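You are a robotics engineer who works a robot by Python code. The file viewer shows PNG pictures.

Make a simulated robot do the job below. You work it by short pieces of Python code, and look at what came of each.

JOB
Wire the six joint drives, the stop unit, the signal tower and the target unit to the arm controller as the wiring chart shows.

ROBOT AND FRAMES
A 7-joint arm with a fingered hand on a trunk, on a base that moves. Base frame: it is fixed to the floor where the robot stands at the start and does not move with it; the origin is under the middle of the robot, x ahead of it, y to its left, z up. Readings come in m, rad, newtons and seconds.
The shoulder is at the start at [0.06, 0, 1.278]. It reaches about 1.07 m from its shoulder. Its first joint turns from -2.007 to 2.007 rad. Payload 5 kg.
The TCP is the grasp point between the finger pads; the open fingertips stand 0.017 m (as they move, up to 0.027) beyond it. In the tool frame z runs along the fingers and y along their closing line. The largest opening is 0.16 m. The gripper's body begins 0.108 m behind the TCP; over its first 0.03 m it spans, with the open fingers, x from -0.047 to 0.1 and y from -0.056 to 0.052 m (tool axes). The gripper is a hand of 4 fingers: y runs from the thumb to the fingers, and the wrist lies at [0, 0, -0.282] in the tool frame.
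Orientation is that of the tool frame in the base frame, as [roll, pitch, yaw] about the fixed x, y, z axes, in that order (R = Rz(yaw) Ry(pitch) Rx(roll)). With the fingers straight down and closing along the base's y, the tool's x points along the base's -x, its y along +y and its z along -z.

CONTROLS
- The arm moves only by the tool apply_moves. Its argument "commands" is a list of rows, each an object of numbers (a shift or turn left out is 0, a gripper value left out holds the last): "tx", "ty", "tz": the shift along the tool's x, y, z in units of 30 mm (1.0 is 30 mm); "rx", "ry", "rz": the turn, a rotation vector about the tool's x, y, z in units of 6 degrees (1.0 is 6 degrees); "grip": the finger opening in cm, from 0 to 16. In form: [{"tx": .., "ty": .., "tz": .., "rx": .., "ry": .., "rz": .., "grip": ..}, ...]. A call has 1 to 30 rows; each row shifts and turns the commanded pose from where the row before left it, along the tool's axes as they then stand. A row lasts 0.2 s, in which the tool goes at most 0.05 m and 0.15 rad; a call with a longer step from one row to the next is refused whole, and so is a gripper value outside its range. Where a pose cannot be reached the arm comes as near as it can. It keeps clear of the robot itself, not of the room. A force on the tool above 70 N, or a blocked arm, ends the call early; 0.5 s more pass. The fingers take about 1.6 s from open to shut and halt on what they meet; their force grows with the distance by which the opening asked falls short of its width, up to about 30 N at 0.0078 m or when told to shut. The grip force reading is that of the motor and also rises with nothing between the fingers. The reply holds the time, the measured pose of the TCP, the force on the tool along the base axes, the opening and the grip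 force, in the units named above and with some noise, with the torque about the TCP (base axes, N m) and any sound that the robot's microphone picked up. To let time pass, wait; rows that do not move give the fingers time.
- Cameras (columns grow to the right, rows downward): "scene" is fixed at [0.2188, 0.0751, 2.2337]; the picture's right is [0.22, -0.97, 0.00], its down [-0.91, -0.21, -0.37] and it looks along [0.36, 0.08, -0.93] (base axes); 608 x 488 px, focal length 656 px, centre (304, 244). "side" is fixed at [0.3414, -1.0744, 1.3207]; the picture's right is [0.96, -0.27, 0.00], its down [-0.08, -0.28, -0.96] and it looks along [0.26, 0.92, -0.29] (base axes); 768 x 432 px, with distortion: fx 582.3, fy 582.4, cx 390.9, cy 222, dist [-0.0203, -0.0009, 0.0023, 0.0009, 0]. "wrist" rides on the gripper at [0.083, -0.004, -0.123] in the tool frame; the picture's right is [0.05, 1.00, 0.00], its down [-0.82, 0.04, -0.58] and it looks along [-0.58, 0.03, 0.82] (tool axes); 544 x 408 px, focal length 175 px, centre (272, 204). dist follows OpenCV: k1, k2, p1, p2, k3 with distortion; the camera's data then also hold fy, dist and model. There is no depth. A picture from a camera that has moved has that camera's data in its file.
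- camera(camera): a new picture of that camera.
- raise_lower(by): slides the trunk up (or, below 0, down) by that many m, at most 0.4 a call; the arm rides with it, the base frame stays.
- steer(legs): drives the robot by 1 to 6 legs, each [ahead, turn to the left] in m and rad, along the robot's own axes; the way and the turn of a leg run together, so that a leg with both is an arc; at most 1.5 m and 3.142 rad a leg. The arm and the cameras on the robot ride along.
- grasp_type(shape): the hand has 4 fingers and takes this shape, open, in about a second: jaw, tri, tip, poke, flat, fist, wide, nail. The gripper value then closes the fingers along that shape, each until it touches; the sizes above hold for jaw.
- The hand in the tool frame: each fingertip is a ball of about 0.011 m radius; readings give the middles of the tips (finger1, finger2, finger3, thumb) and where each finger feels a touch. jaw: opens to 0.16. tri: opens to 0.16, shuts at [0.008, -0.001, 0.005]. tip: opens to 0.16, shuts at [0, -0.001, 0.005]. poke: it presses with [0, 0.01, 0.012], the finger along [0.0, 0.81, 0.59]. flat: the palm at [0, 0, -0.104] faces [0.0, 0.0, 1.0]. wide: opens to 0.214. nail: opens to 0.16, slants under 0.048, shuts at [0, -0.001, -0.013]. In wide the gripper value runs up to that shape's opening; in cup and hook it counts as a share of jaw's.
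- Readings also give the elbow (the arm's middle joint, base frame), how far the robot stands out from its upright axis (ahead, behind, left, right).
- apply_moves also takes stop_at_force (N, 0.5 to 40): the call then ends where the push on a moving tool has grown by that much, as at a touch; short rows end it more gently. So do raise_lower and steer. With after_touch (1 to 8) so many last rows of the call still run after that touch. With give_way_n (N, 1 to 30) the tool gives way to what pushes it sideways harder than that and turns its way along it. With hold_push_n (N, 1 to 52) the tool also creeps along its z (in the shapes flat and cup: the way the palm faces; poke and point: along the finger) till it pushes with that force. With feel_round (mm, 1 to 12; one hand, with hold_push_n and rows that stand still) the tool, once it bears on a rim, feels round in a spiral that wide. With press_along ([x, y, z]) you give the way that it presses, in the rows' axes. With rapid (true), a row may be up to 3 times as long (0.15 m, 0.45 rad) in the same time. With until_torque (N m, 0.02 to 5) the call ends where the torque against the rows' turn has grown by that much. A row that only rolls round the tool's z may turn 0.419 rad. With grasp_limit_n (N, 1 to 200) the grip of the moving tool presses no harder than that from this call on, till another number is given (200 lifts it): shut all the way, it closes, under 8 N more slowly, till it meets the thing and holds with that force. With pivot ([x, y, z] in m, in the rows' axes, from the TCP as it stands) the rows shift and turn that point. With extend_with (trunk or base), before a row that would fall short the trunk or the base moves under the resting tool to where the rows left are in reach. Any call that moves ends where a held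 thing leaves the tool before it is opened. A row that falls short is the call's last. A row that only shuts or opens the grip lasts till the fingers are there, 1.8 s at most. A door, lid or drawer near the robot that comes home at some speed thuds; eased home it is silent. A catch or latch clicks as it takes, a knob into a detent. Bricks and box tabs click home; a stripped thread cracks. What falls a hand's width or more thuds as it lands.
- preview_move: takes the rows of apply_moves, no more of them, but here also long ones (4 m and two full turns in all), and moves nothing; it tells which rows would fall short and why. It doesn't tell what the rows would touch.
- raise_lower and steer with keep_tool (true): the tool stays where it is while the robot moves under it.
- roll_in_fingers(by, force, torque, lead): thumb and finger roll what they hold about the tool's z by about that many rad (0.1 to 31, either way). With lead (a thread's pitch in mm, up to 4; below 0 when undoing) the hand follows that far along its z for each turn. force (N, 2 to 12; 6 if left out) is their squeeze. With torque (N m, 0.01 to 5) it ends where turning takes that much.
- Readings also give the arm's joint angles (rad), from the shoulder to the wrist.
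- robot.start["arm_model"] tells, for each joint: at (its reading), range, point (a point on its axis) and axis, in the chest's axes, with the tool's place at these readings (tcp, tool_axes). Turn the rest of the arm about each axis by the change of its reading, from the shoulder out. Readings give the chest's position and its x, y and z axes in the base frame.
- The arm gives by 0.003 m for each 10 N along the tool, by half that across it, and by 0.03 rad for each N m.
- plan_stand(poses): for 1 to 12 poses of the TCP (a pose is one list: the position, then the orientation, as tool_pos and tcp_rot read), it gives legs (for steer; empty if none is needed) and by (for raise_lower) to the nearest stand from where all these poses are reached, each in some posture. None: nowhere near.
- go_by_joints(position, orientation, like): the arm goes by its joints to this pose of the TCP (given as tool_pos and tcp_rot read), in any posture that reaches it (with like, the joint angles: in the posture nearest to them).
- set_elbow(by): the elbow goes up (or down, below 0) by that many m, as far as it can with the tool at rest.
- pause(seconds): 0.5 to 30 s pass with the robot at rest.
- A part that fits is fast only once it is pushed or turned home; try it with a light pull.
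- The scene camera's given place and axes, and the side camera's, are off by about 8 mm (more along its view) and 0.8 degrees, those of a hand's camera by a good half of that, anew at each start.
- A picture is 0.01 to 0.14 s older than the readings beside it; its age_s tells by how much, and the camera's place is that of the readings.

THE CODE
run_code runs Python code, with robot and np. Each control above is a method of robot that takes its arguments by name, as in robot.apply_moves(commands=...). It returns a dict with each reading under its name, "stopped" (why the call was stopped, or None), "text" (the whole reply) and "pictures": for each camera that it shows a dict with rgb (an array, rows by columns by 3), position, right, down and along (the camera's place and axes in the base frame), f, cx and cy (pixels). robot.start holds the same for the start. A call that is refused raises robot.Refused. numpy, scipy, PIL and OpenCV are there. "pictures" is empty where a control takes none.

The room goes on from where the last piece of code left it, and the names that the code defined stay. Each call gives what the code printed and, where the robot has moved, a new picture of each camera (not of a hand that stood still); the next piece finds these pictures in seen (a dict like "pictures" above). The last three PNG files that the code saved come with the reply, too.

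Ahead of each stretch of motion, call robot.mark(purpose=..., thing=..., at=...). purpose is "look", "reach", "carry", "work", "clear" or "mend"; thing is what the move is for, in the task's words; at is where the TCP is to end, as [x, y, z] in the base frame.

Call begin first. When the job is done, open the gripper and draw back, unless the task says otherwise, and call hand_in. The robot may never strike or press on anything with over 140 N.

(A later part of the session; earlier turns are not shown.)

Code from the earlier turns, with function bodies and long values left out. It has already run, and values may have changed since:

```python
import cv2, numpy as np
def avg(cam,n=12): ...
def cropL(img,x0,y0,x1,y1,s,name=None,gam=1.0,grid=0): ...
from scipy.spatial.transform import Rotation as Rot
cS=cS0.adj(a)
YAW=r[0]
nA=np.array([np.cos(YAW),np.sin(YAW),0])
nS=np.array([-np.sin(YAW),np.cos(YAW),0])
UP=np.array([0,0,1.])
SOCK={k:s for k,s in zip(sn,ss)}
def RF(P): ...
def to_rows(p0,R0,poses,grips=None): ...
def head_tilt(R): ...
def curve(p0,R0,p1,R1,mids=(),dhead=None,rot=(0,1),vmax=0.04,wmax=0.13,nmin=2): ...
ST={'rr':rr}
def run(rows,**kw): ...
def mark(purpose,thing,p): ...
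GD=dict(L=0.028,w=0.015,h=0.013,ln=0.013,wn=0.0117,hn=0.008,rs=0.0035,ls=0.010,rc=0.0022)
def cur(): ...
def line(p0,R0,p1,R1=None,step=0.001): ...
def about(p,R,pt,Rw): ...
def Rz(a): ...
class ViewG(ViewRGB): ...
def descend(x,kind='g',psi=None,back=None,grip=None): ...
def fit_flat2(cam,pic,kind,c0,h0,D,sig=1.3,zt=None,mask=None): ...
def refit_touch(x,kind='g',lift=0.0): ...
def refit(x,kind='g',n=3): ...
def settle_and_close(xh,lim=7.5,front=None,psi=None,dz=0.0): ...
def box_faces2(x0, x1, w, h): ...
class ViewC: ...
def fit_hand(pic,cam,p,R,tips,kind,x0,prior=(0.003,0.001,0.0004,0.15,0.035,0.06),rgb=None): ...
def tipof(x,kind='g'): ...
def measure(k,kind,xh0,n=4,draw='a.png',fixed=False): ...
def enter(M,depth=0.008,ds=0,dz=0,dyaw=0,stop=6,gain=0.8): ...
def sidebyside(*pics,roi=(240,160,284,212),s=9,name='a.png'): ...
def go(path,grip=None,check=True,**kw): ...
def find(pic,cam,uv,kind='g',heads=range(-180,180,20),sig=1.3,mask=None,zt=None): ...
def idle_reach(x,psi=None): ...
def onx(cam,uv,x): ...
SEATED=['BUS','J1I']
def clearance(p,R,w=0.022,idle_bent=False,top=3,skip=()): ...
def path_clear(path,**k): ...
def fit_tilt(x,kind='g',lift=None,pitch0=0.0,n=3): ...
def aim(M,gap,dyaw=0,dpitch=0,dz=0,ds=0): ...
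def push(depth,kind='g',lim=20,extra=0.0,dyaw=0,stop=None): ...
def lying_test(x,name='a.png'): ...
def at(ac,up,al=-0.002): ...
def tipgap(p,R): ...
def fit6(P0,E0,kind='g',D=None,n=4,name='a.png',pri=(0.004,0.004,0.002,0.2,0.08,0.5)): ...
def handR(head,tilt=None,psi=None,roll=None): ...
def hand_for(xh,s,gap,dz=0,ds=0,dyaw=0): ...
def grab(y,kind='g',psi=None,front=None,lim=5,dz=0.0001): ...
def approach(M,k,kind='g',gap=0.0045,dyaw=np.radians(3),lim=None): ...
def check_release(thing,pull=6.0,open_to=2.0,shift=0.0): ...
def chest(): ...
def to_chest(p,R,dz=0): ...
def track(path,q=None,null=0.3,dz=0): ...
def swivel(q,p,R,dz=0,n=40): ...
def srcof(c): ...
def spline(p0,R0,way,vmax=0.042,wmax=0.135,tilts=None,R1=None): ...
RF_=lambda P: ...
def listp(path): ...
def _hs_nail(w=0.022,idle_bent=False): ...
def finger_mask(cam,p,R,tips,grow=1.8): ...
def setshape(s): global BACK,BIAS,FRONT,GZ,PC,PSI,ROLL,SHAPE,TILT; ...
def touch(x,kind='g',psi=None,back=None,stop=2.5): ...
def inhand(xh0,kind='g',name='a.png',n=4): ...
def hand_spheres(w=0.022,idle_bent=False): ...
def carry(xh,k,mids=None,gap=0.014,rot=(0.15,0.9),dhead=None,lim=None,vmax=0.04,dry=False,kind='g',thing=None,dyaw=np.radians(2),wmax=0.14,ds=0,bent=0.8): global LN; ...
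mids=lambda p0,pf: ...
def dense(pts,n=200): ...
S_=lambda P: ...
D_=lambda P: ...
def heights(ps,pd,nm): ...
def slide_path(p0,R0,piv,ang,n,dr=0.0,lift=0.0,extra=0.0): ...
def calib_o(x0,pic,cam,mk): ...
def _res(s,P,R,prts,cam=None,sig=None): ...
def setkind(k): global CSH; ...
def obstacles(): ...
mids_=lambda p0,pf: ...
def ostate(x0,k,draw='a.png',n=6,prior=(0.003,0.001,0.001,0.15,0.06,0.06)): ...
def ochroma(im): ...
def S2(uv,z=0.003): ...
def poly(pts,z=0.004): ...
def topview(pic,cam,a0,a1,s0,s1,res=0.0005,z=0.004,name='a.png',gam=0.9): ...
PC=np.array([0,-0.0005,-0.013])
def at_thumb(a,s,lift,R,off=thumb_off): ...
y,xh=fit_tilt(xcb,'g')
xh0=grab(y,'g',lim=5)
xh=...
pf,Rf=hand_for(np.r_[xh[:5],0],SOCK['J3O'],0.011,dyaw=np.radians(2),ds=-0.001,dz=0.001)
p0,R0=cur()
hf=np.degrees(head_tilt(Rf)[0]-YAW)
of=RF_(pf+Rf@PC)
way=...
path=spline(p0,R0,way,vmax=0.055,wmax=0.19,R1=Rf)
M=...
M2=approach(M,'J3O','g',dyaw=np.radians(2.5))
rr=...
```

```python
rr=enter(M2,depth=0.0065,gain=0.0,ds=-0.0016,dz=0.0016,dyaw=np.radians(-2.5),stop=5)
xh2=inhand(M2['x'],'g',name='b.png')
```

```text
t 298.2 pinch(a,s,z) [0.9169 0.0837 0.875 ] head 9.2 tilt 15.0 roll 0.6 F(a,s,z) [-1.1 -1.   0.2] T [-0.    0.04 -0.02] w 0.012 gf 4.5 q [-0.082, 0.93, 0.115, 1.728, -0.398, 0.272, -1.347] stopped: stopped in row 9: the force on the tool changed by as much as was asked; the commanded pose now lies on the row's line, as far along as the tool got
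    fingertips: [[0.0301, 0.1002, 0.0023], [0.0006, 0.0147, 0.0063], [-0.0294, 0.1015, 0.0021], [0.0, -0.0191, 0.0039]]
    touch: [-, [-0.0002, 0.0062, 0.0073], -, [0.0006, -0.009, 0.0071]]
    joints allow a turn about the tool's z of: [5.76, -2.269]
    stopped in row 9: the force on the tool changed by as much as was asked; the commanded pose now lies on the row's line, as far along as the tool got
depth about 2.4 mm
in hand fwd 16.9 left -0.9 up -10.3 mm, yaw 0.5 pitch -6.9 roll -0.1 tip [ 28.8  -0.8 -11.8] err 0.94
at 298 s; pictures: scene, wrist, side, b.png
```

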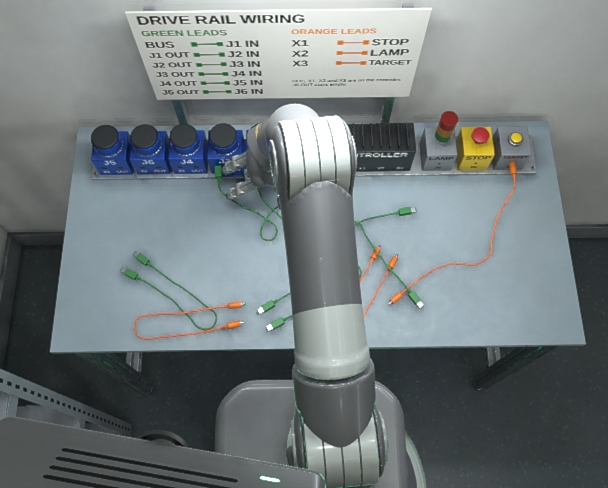

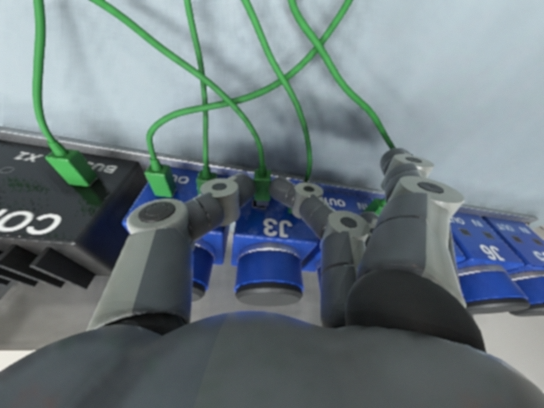

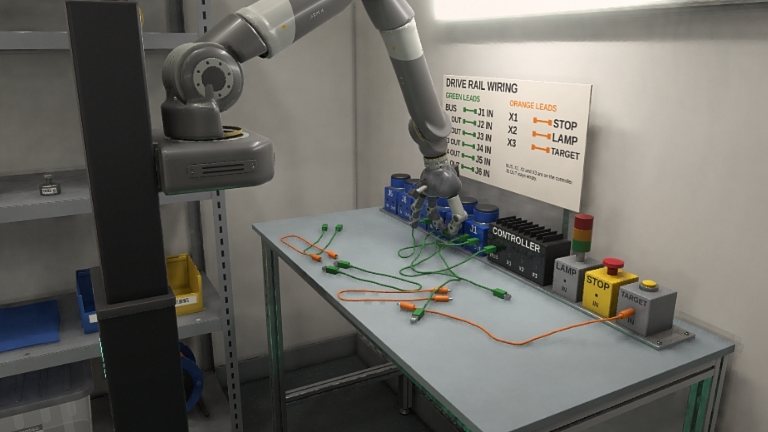

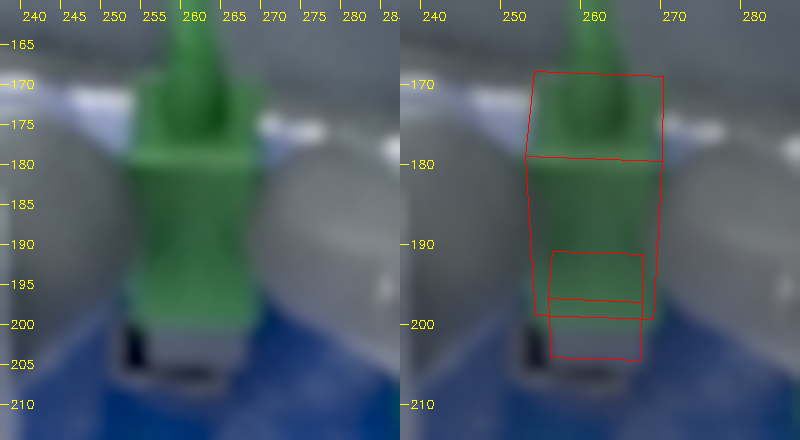

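```python
M3=measure('J3O','g',xh2,n=2)
p0,R0=cur();off=M3['off']
ds=np.clip(off[1]-0.0002,-0.004,-0.0015);dz=np.clip(off[2]-0.0008,0.001,0.003);print(ds,dz)
p1,R1=about(p0,R0,M3['tip'],Rz(np.radians(-1.0)));p1=p1+nS*ds+UP*dz-nA*0.001
rr=run(to_rows(p0,R0,[(p0-nA*0.001+nS*ds*0.4+UP*dz*0.4,R0),(p1,R1)]+line(p1,R1,p1+nA*0.0075+nS*0.0005,step=0.00125)),stop_at_force=4.2)
M4=measure('J3O','g',M3['x'],n=2,draw='b.png')
```

```text
hand fwd 16.9 left -1.1 up -10.4 mm, yaw 0.3 pitch -7.0 roll -0.5 tip [ 28.9  -1.  -11.8] 0.89
sock d [-0.23  0.77] +- [0.07 0.08] 0.79 | socket - tip (a,s,z) mm [ 1.88 -3.21  1.88] plug yaw 9.4 pitch -3.9 roll 0.0 idle gap 9.3 thumb gap 15.9
-0.003408033708332805 0.0010766282587396877
t 300.2 pinch(a,s,z) [0.9162 0.08   0.8756] head 8.2 tilt 15.0 roll 0.8 F(a,s,z) [-1.5 -0.3  0.8] T [ 0.03  0.   -0.01] w 0.012 gf 4.9 q [-0.084, 0.93, 0.11, 1.728, -0.393, 0.274, -1.335] stopped: stopped in row 8: the force on the tool changed by as much as was asked; the commanded pose now lies on the row's line, as far along as the tool got
    fingertips: [[0.0301, 0.1002, 0.0023], [0.0006, 0.0147, 0.0063], [-0.0294, 0.1015, 0.0021], [0.0, -0.0191, 0.0039]]
    touch: [-, [-0.0006, 0.007, 0.007], -, [0.0012, -0.0086, 0.0075]]
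    joints allow a turn about the tool's z of: [5.76, -2.269]
    stopped in row 8: the force on the tool changed by as much as was asked; the commanded pose now lies on the row's line, as far along as the tool got
hand fwd 16.2 left -0.9 up -10.6 mm, yaw 0.2 pitch -8.4 roll 0.3 tip [ 28.1  -0.9 -12.4] 1.01
sock d [-0.5   1.42] +- [0.08 0.13] 0.99 | socket - tip (a,s,z) mm [ 2.68 -0.06  2.24] plug yaw 8.4 pitch -5.2 roll 1.0 idle gap 7.7 thumb gap 16.3
at 300 s; pictures: scene, wrist, side, a.png, b.png
```

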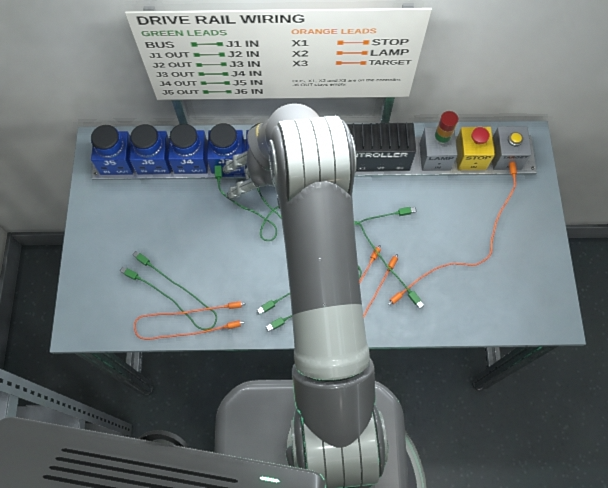

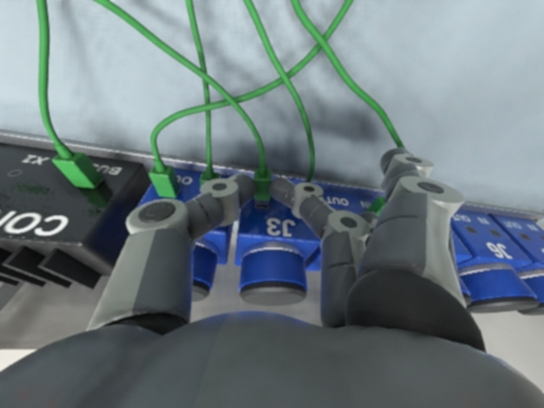

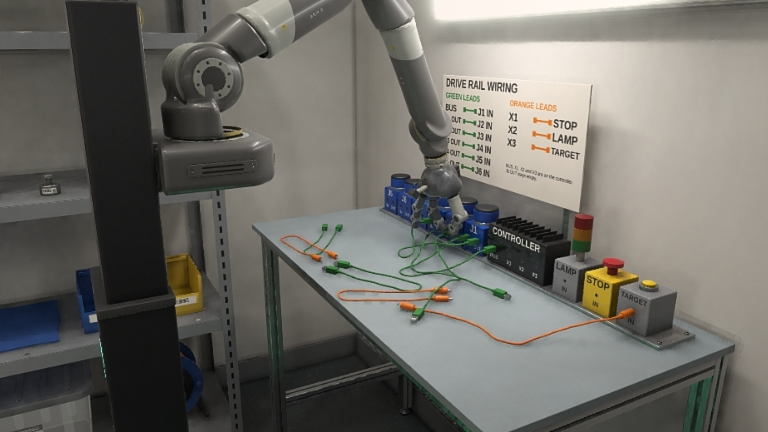

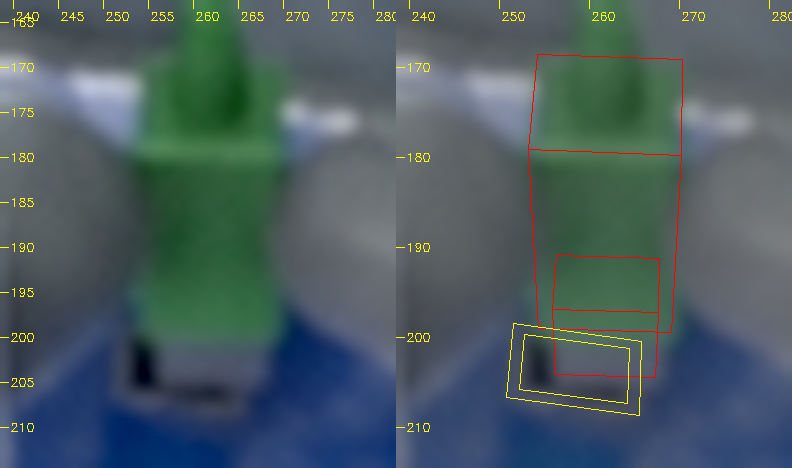

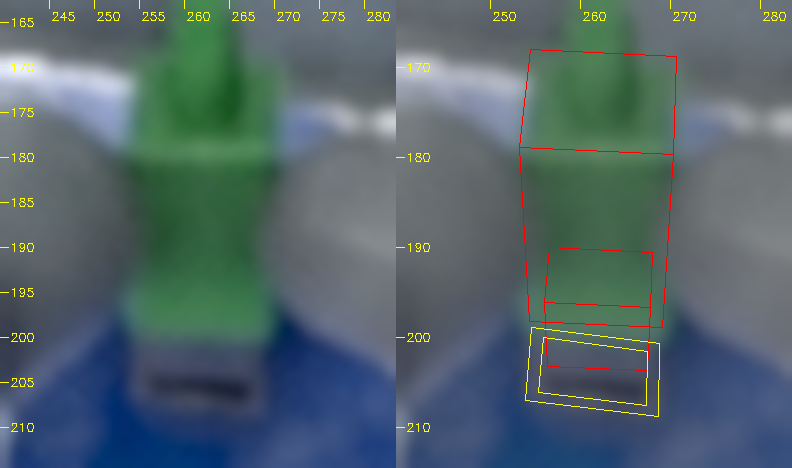

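```python
p0,R0=cur()
p1,R1=about(p0,R0,M4['tip'],Rot.from_rotvec(-nS*np.radians(3.5)).as_matrix());p1=p1+UP*0.0022-nA*0.0015
rr=run(to_rows(p0,R0,[(p0-nA*0.0015+UP*0.0005,R0),(p1,R1)]+line(p1,R1,p1+nA*0.008,step=0.00125)),stop_at_force=4.2)
M5=measure('J3O','g',M4['x'],n=2,draw='b.png')
```

```text
t 302.7 pinch(a,s,z) [0.9191 0.0796 0.8758] head 8.2 tilt 18.5 roll 0.2 F(a,s,z) [-1.3  0.3  0. ] T [0.03 0.01 0.04] w 0.012 gf 5.2 q [-0.129, 0.918, 0.056, 1.772, -0.377, 0.161, -1.269] stopped: stopped in row 9: the force on the tool changed by as much as was asked; the commanded pose now lies on the row's line, as far along as the tool got
    fingertips: [[0.0301, 0.1002, 0.0023], [0.0006, 0.0147, 0.0063], [-0.0294, 0.1015, 0.0021], [0.0, -0.0191, 0.0039]]
    touch: [-, [0.0002, 0.0072, 0.0066], -, [0.0015, -0.0074, 0.0072]]
    joints allow a turn about the tool's z of: [5.76, -2.443]
    stopped in row 9: the force on the tool changed by as much as was asked; the commanded pose now lies on the row's line, as far along as the tool got
hand fwd 15.2 left -1.0 up -10.2 mm, yaw 0.2 pitch -9.7 roll -2.0 tip [ 27.   -1.  -12.2] 1.12
sock d [0.78 1.78] +- [0.23 0.22] 1.09 | socket - tip (a,s,z) mm [0.48 1.79 1.04] plug yaw 8.4 pitch -3.1 roll -1.8 idle gap 5.8 thumb gap 13.7
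at 303 s; pictures: scene, wrist, side, b.png
```

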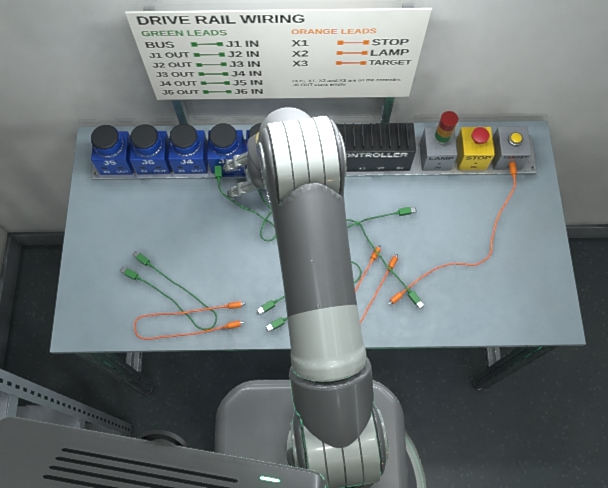

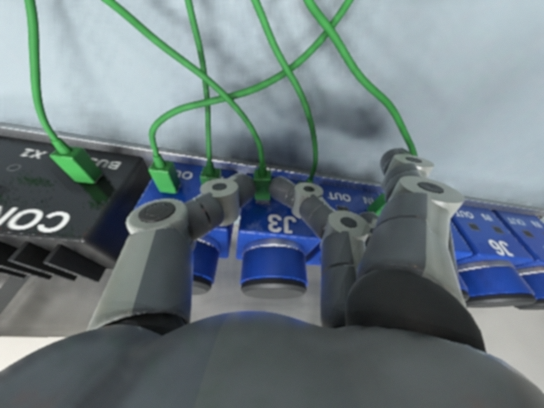

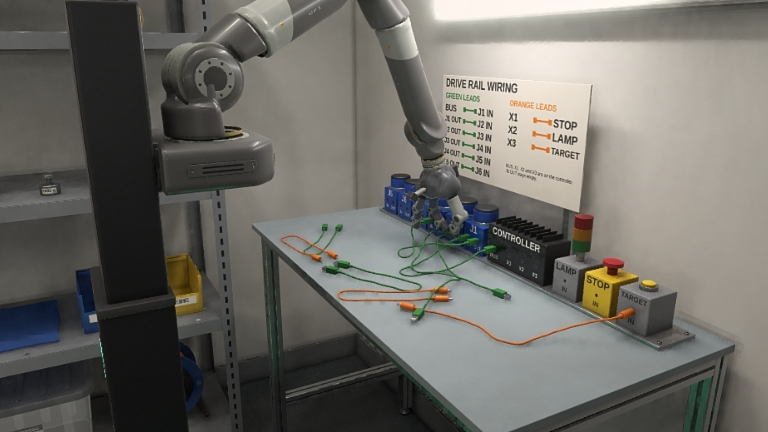

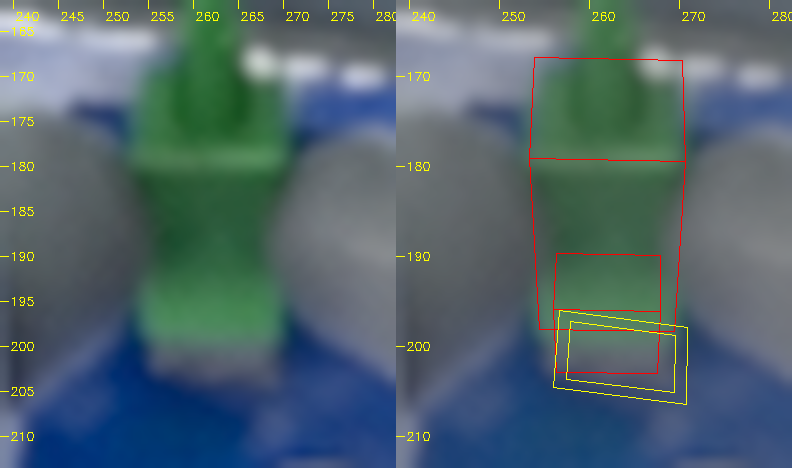

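```python
p0,R0=cur()
pa=p0+nA*0.0035+nS*0.0005-UP*0.0003
p1,R1=about(p0,R0,p0+R0@PC,Rz(np.radians(2.5)));p1=p1+nA*0.007+nS*0.0052-UP*0.0012
mark('work','green plug into J3 OUT',p1)
rr=run(to_rows(p0,R0,line(p0,R0,pa,step=0.0012)+line(pa,R0,p1,R1,step=0.0013)),stop_at_force=10,grasp_limit_n=10)
M6=measure('J3O','g',M5['x']+np.r_[0,-0.002,0,np.radians(-7),0,0],n=2,draw='b.png')
```

```text
t 304.6 pinch(a,s,z) [0.9226 0.0824 0.875 ] head 10.1 tilt 18.3 roll 0.1 F(a,s,z) [-7.9 -5.   2.4] T [-0.08  0.02 -0.07] w 0.012 gf 10.3 q [-0.106, 0.929, 0.082, 1.747, -0.4, 0.183, -1.304] stopped: None
    fingertips: [[0.03, 0.0948, 0.004], [-0.0006, 0.0141, 0.0056], [-0.0294, 0.0956, 0.0038], [-0.0002, -0.0188, 0.0028]]
    touch: [-, [0.0011, 0.0083, 0.007], -, [-0.0002, -0.0099, 0.0072]]
    joints allow a turn about the tool's z of: [5.934, -2.269]
hand fwd 14.5 left -2.5 up -9.7 mm, yaw -4.6 pitch -8.4 roll -2.9 tip [ 26.4  -3.5 -11.5] 1.31
sock d [-0.46 -0.1 ] +- [0.44 0.47] 0.76 | socket - tip (a,s,z) mm [-2.68 -0.41 -0.94] plug yaw 5.5 pitch -2.1 roll -2.3 idle gap 4.0 thumb gap 9.7
at 305 s; pictures: scene, wrist, side, b.png
```

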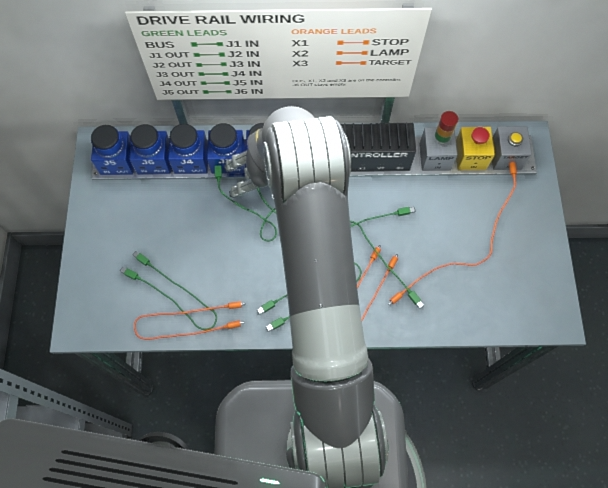

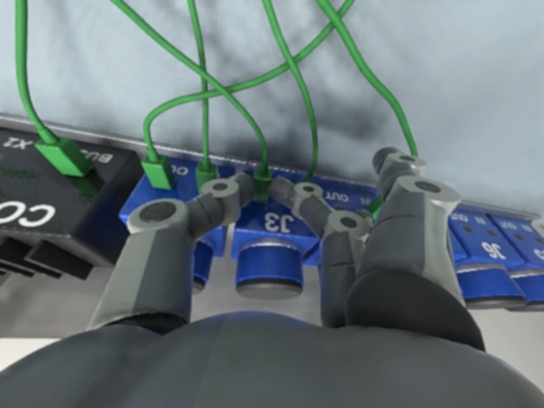

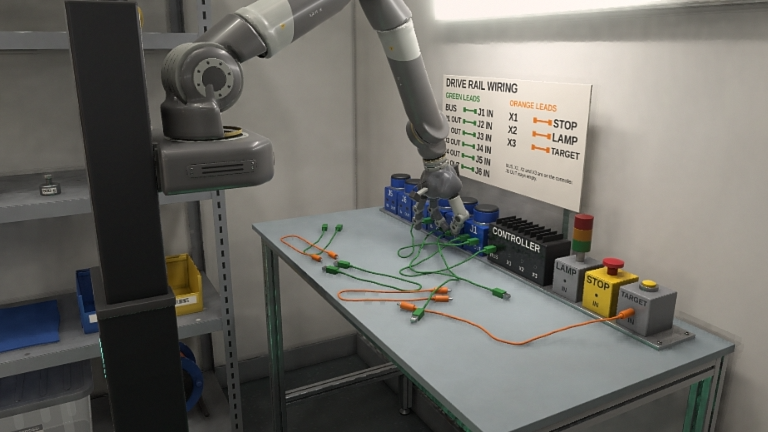

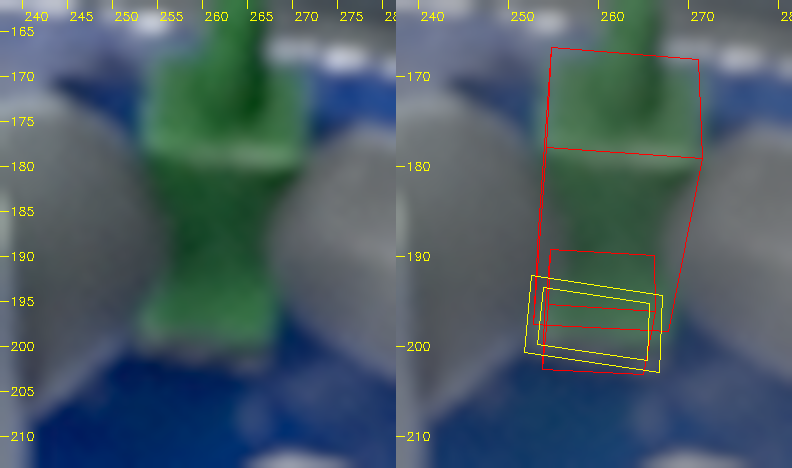

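```python
p0,R0=cur()
p1,R1=about(p0,R0,p0+R0@PC,Rz(np.radians(1.8)));p1=p1+nA*0.0058+nS*0.0015+UP*0.0004
rr=run(to_rows(p0,R0,line(p0,R0,p1,R1,step=0.0012)),stop_at_force=9,grasp_limit_n=15)
M7=measure('J3O','g',M6['x']+np.r_[0,-0.001,0,np.radians(-3),0,0],n=3,draw='b.png');print(clearance(ST['p'],ST['R'],w=0.011,idle_bent=True))
```

```text
t 306.2 pinch(a,s,z) [0.9258 0.0836 0.8744] head 12.0 tilt 17.8 roll 0.0 F(a,s,z) [-15.3  -6.2   3.7] T [-0.09  0.08 -0.11] w 0.0117 gf 15.2 q [-0.08, 0.937, 0.112, 1.728, -0.422, 0.213, -1.344] stopped: None
    fingertips: [[0.03, 0.0948, 0.004], [-0.0006, 0.0141, 0.0056], [-0.0294, 0.0956, 0.0038], [-0.0002, -0.0188, 0.0028]]
    touch: [-, [0.0016, 0.0058, 0.0061], -, [0.0005, -0.0094, 0.0065]]
    joints allow a turn about the tool's z of: [5.934, -2.269]
hand fwd 13.3 left -3.4 up -9.4 mm, yaw -7.1 pitch -8.5 roll -1.8 tip [ 25.1  -4.8 -11.2] 1.09
sock d [-0.13  0.02] +- [1.19 1.41] 0.19 | socket - tip (a,s,z) mm [-4.93  0.27 -1.14] plug yaw 4.9 pitch -2.8 roll -1.2 idle gap 3.8 thumb gap 5.7
[(2.5, 'idle_front', 'J2'), (3.4, 'finger', 'plug J3I'), (5.7, 'thumbk1', 'J1')]
at 306 s; pictures: scene, wrist, side, b.png
```

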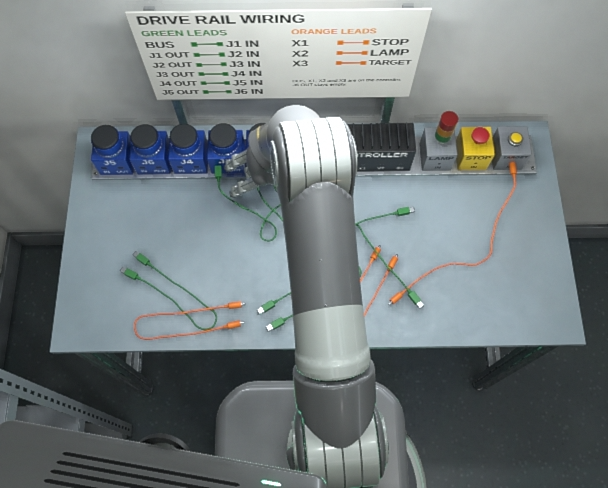

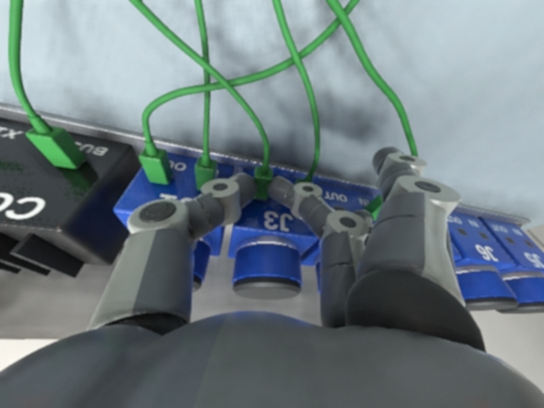

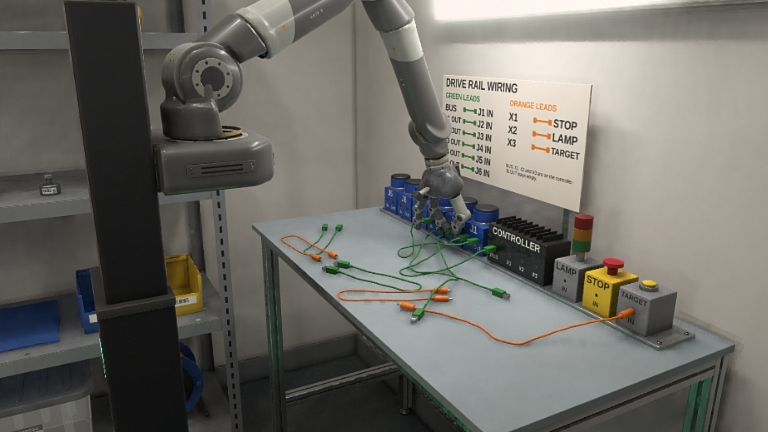

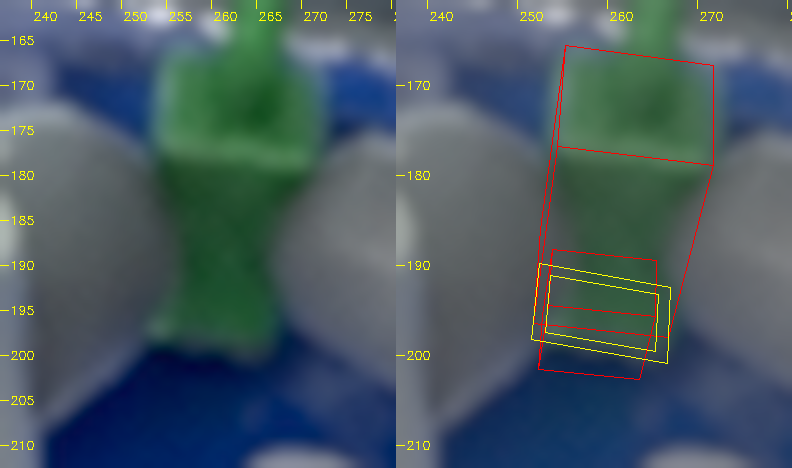

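```python
def unload_open(w=1.8):
    p0,R0=cur();F=RF(ST['rr']['contact_force']);d=nA*F[0]*0.00045+nS*F[1]*0.0004+UP*F[2]*0.00015
    return run(to_rows(p0,R0,[(p0+d*0.5,R0),(p0+d,R0)])+[dict(grip=w)],grasp_limit_n=200)
mark('mend','green plug into J3 OUT',ST['p']-nA*0.01)
p0,R0=cur();F=RF(ST['rr']['contact_force']);d=nA*F[0]*0.00045+nS*F[1]*0.0003+UP*F[2]*0.00015
rr=run(to_rows(p0,R0,[(p0+d*0.5,R0),(p0+d,R0)]))
rr=run([dict(grip=1.8)],grasp_limit_n=200)
M8=measure('J3O','g',M7['x'],n=5,draw='b.png')
```

```text
t 306.9 pinch(a,s,z) [0.9254 0.083  0.8752] head 12.1 tilt 18.0 roll 0.2 F(a,s,z) [-2.4 -3.1  0.2] T [-0.07  0.03 -0.11] w 0.0116 gf 14.6 q [-0.084, 0.929, 0.106, 1.744, -0.421, 0.194, -1.337] stopped: None
    fingertips: [[0.03, 0.0948, 0.004], [-0.0006, 0.0141, 0.0056], [-0.0294, 0.0956, 0.0038], [-0.0002, -0.0188, 0.0028]]
    touch: [-, [0.0013, 0.0059, 0.0077], -, [0.0002, -0.0088, 0.0071]]
    joints allow a turn about the tool's z of: [5.934, -2.269]
t 308.0 pinch(a,s,z) [0.9258 0.0844 0.8762] head 12.4 tilt 18.3 roll 0.1 F(a,s,z) [-0.4 -1.8  0.2] T [ 0.02  0.01 -0.03] w 0.0178 gf 0.1 q [-0.082, 0.93, 0.11, 1.742, -0.422, 0.192, -1.34] stopped: None
    mean force: [-0.9, -2.67, 0.96]
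    fingertips: [[0.03, 0.0948, 0.004], [0.0001, 0.0158, 0.0049], [-0.0294, 0.0956, 0.0038], [0.0002, -0.0225, 0.0045]]
    touch: [-, [0.0006, 0.0293, 0.0084], -, [-0.0003, -0.0113, 0.0081]]
    joints allow a turn about the tool's z of: [5.934, -2.269]
hand fwd 12.2 left -5.4 up -10.0 mm, yaw -8.2 pitch -10.5 roll -0.6 tip [ 23.9  -7.1 -12.2] 1.17
sock d [1.07 1.42] +- [0.29 0.35] 0.79 | socket - tip (a,s,z) mm [-3.82  2.36  0.39] plug yaw 4.2 pitch -4.3 roll 0.4 idle gap 5.1 thumb gap 5.2
at 308 s; pictures: scene, wrist, side, b.png
```

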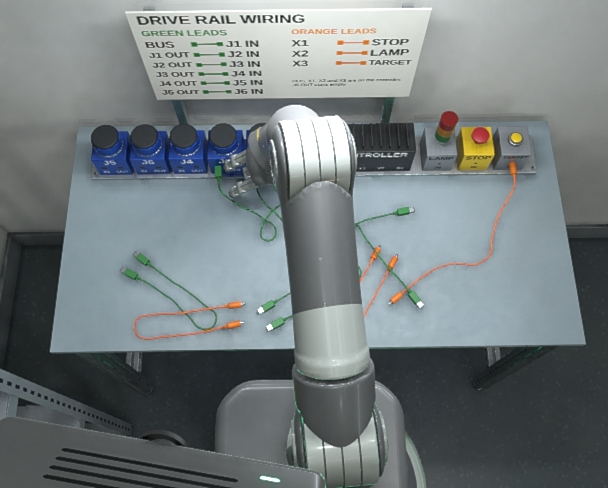

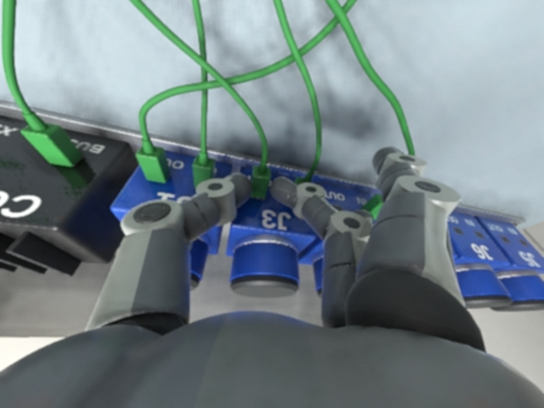

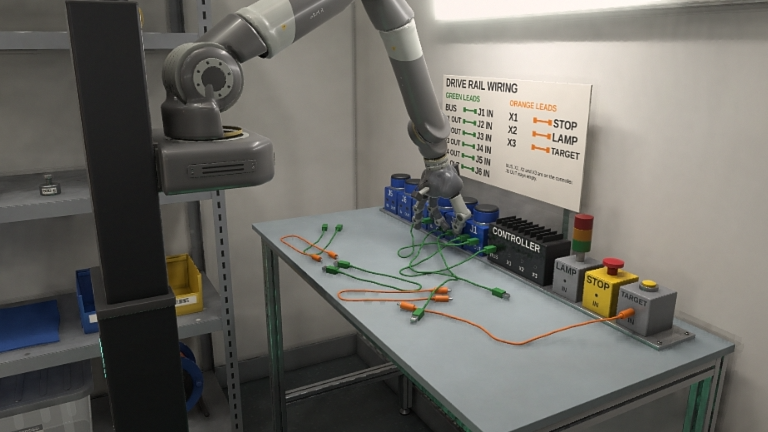

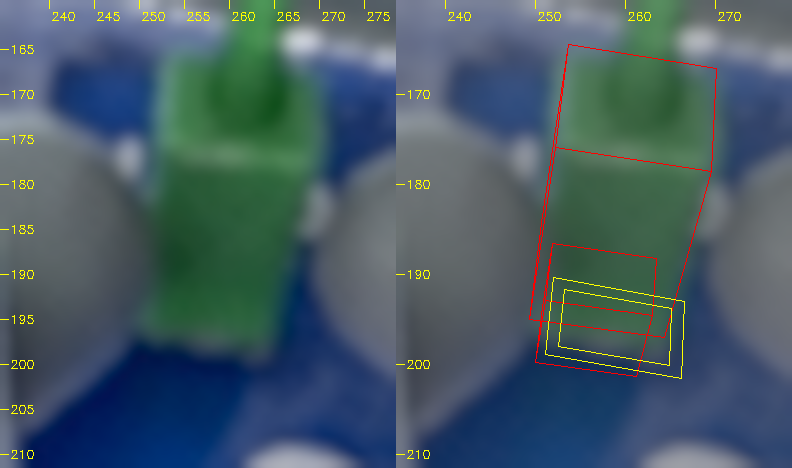

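```python
p0,R0=cur()
pa=p0-nS*0.0022-nA*0.002
p1,R1=about(p0,R0,p0+R0@PC,Rot.from_rotvec(nS*np.radians(2.5)).as_matrix());p1=p1-nS*0.0030-nA*0.0105-UP*0.0008
rr=run(to_rows(p0,R0,[(pa,R0)]+curve(pa,R0,p1,R1,vmax=0.005)))
M9=measure('J3O','g',np.r_[0.0228,-0.0045,-0.0092,np.radians(-8),np.radians(-6),0],n=6,draw='b.png')
```

```text
t 309.5 pinch(a,s,z) [0.9159 0.0813 0.8736] head 12.3 tilt 16.0 roll 0.6 F(a,s,z) [ 0.8 -0.1  1. ] T [-0.04  0.01 -0.1 ] w 0.017 gf 0.0 q [-0.054, 0.93, 0.14, 1.74, -0.433, 0.244, -1.368] stopped: None
    fingertips: [[0.0294, 0.1189, -0.0097], [-0.0001, 0.0185, 0.0056], [-0.0302, 0.1172, -0.0085], [0.0001, -0.0212, 0.0044]]
    joints allow a turn about the tool's z of: [5.934, -2.094]
hand fwd 23.5 left -4.4 up -9.6 mm, yaw -7.7 pitch -8.0 roll -1.9 tip [ 35.3  -6.  -11.3] 1.01
sock d [ 0.24 -1.58] +- [0.27 0.35] 0.66 | socket - tip (a,s,z) mm [-5.33  0.77 -1.23] plug yaw 4.6 pitch -4.0 roll -0.8 idle gap 20.6 thumb gap 14.4
at 310 s; pictures: scene, wrist, side, b.png
```

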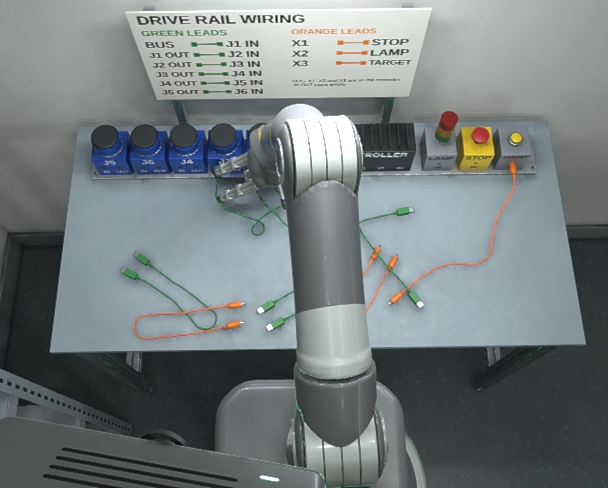

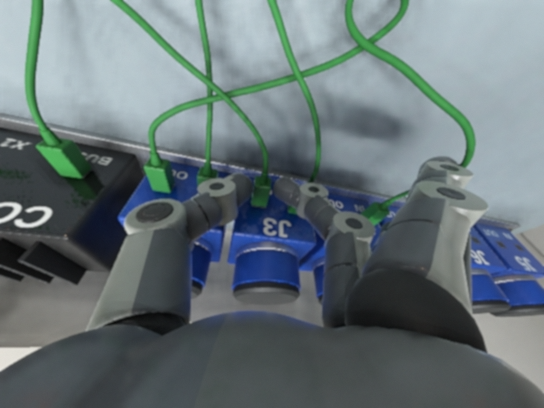

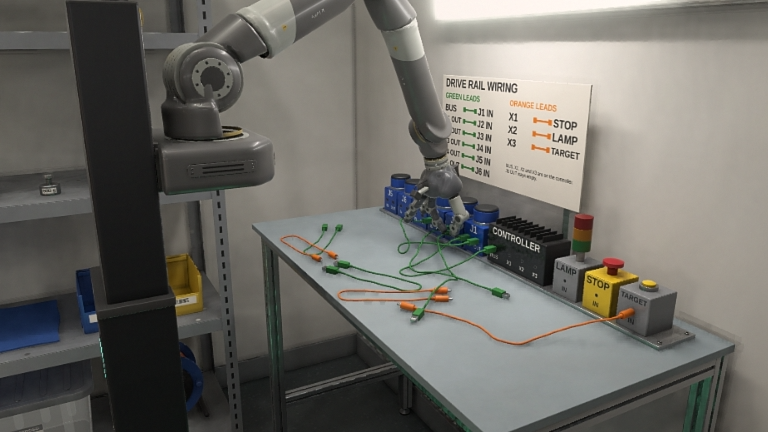

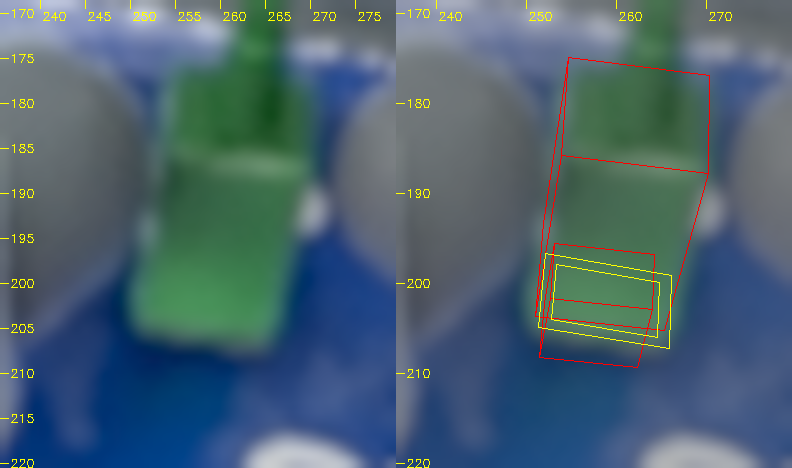

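```python
def final_push(k,a=0.016,ds=0.002,dz=0,lim=23,stop=27,close=False,dyaw=0):
    p0,R0=cur();p1,R1=about(p0,R0,p0+R0@PC,Rz(np.radians(dyaw)));p1=p1+nA*a+nS*ds+UP*dz
    mark('work',('green' if k[0]=='J' else 'orange')+' plug into '+((k[:2]+(' IN' if k[2]=='I' else ' OUT')) if k[0]=='J' else k),p0+nA*0.006)
    if close: run([dict(grip=0.0)],grasp_limit_n=lim)
    pm=p0+nA*a*0.3+nS*ds*0.7+UP*dz*0.7
    rr=run(to_rows(p0,R0,line(p0,R0,pm,R1,step=0.0016)+line(pm,R1,p1,R1,step=0.0014)),stop_at_force=stop,grasp_limit_n=lim)
    print('heard',rr.get('heard'));return rr
p0,R0=cur()
rr=run(to_rows(p0,R0,[(p0-UP*0.0007+nA*0.0005,R0)])+[dict(grip=0.0)],grasp_limit_n=23)
rr=final_push('J3O',a=0.0165,ds=0.0028,dz=-0.001)
M10=measure('J3O','g',M9['x'],n=4,draw='b.png')
```

```text
t 311.3 pinch(a,s,z) [0.9165 0.0813 0.8737] head 12.4 tilt 16.0 roll 0.7 F(a,s,z) [ 0.8 -1.4  0.1] T [ 0.    0.02 -0.03] w 0.0115 gf 23.1 q [-0.051, 0.932, 0.141, 1.737, -0.435, 0.246, -1.372] stopped: None
    fingertips: [[0.0299, 0.114, -0.0061], [0.0003, 0.0152, 0.0043], [-0.0295, 0.1121, -0.0059], [0.0001, -0.0168, 0.0041]]
    touch: [-, [0.0001, 0.0072, 0.005], -, [-0.001, -0.0082, 0.0055]]
    joints allow a turn about the tool's z of: [5.934, -2.094]
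t 314.1 pinch(a,s,z) [0.9215 0.0823 0.8708] head 11.9 tilt 15.3 roll 0.6 F(a,s,z) [-19.2  -3.5   3.7] T [ 0.02  0.06 -0.17] w 0.0123 gf 22.9 q [-0.045, 0.951, 0.154, 1.698, -0.44, 0.288, -1.388] stopped: None
    fingertips: [[0.0298, 0.0947, 0.0038], [0.0003, 0.0152, 0.0043], [-0.0302, 0.0969, 0.0042], [0.0001, -0.0155, 0.0032]]
    touch: [-, [0.0011, 0.0082, 0.0051], -, [-0.0023, -0.0067, 0.0037]]
    joints allow a turn about the tool's z of: [5.934, -2.094]
    heard: snap
heard snap
hand fwd 23.6 left -4.4 up -8.4 mm, yaw -10.7 pitch -5.4 roll -5.7 tip [35.3 -6.6 -9.6] 0.89
sock d [-1.62 12.  ] +- [0.18 1.94] 0.85 | socket - tip (a,s,z) mm [-10.72  -1.3   13.47] plug yaw 1.4 pitch -2.2 roll -4.4 idle gap 7.0 thumb gap 10.5
at 314 s; pictures: scene, wrist, side, b.png
```

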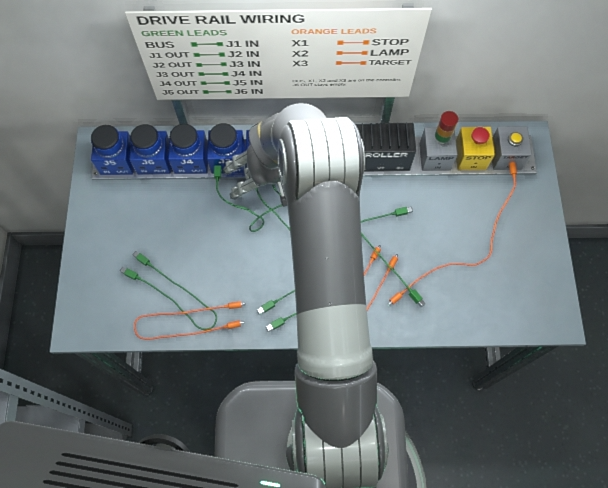

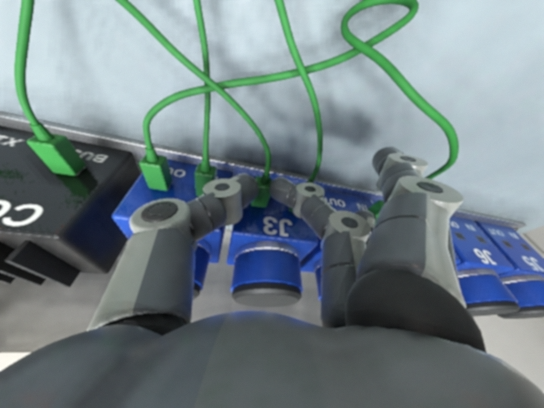

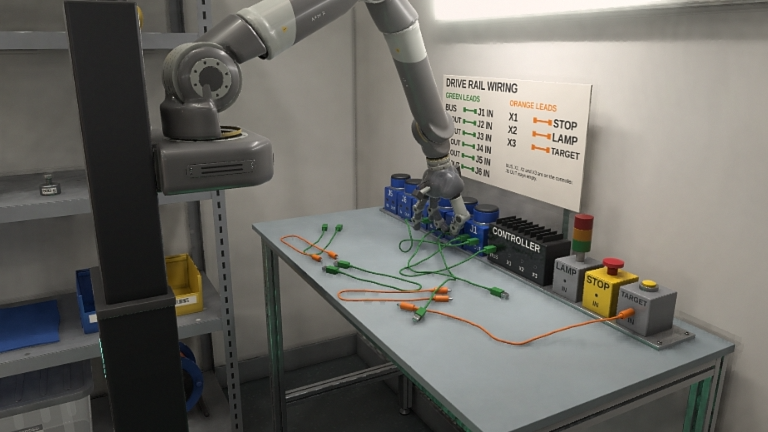

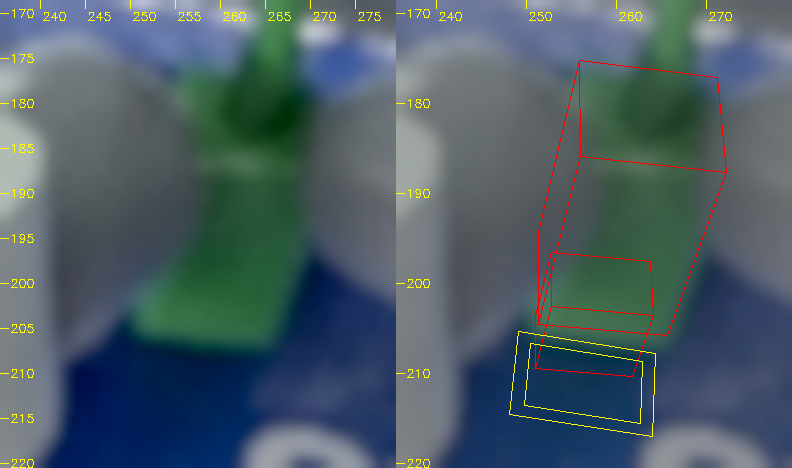

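```python
ok=check_release('green lead in J3 OUT',pull=4.5,open_to=1.75,shift=-0.0005);print(ok)
if ok: SEATED.append('J3O')
pS=avg('scene',24);pD=avg('side',24)
topview(pS,cS,0.52,0.96,-0.42,0.16)
cropL(pD['f32'],385,255,530,335,8,'b.png',gam=0.9,grid=10)
cropL(pS['f32'],350,195,440,320,8,'c.png',gam=0.9,grid=10)
```

```text
t 315.2 pinch(a,s,z) [0.9207 0.083  0.8723] head 12.3 tilt 15.9 roll 0.7 F(a,s,z) [ 1.2 -0.7 -0.3] T [ 0.04 -0.01 -0.1 ] w 0.0122 gf 23.0 q [-0.051, 0.939, 0.143, 1.724, -0.438, 0.251, -1.37] stopped: None
    fingertips: [[0.0298, 0.0947, 0.0038], [-0.0002, 0.0152, 0.006], [-0.0302, 0.0969, 0.0042], [-0.0004, -0.0174, 0.0028]]
    touch: [-, [0.0003, 0.0078, 0.0057], -, [-0.002, -0.0065, 0.0044]]
    joints allow a turn about the tool's z of: [5.934, -2.094]
pull 1.2 N, moved 1.8 mm
NOT HELD
False
at 315 s; pictures: scene, wrist, side, a.png, b.png, c.png
```

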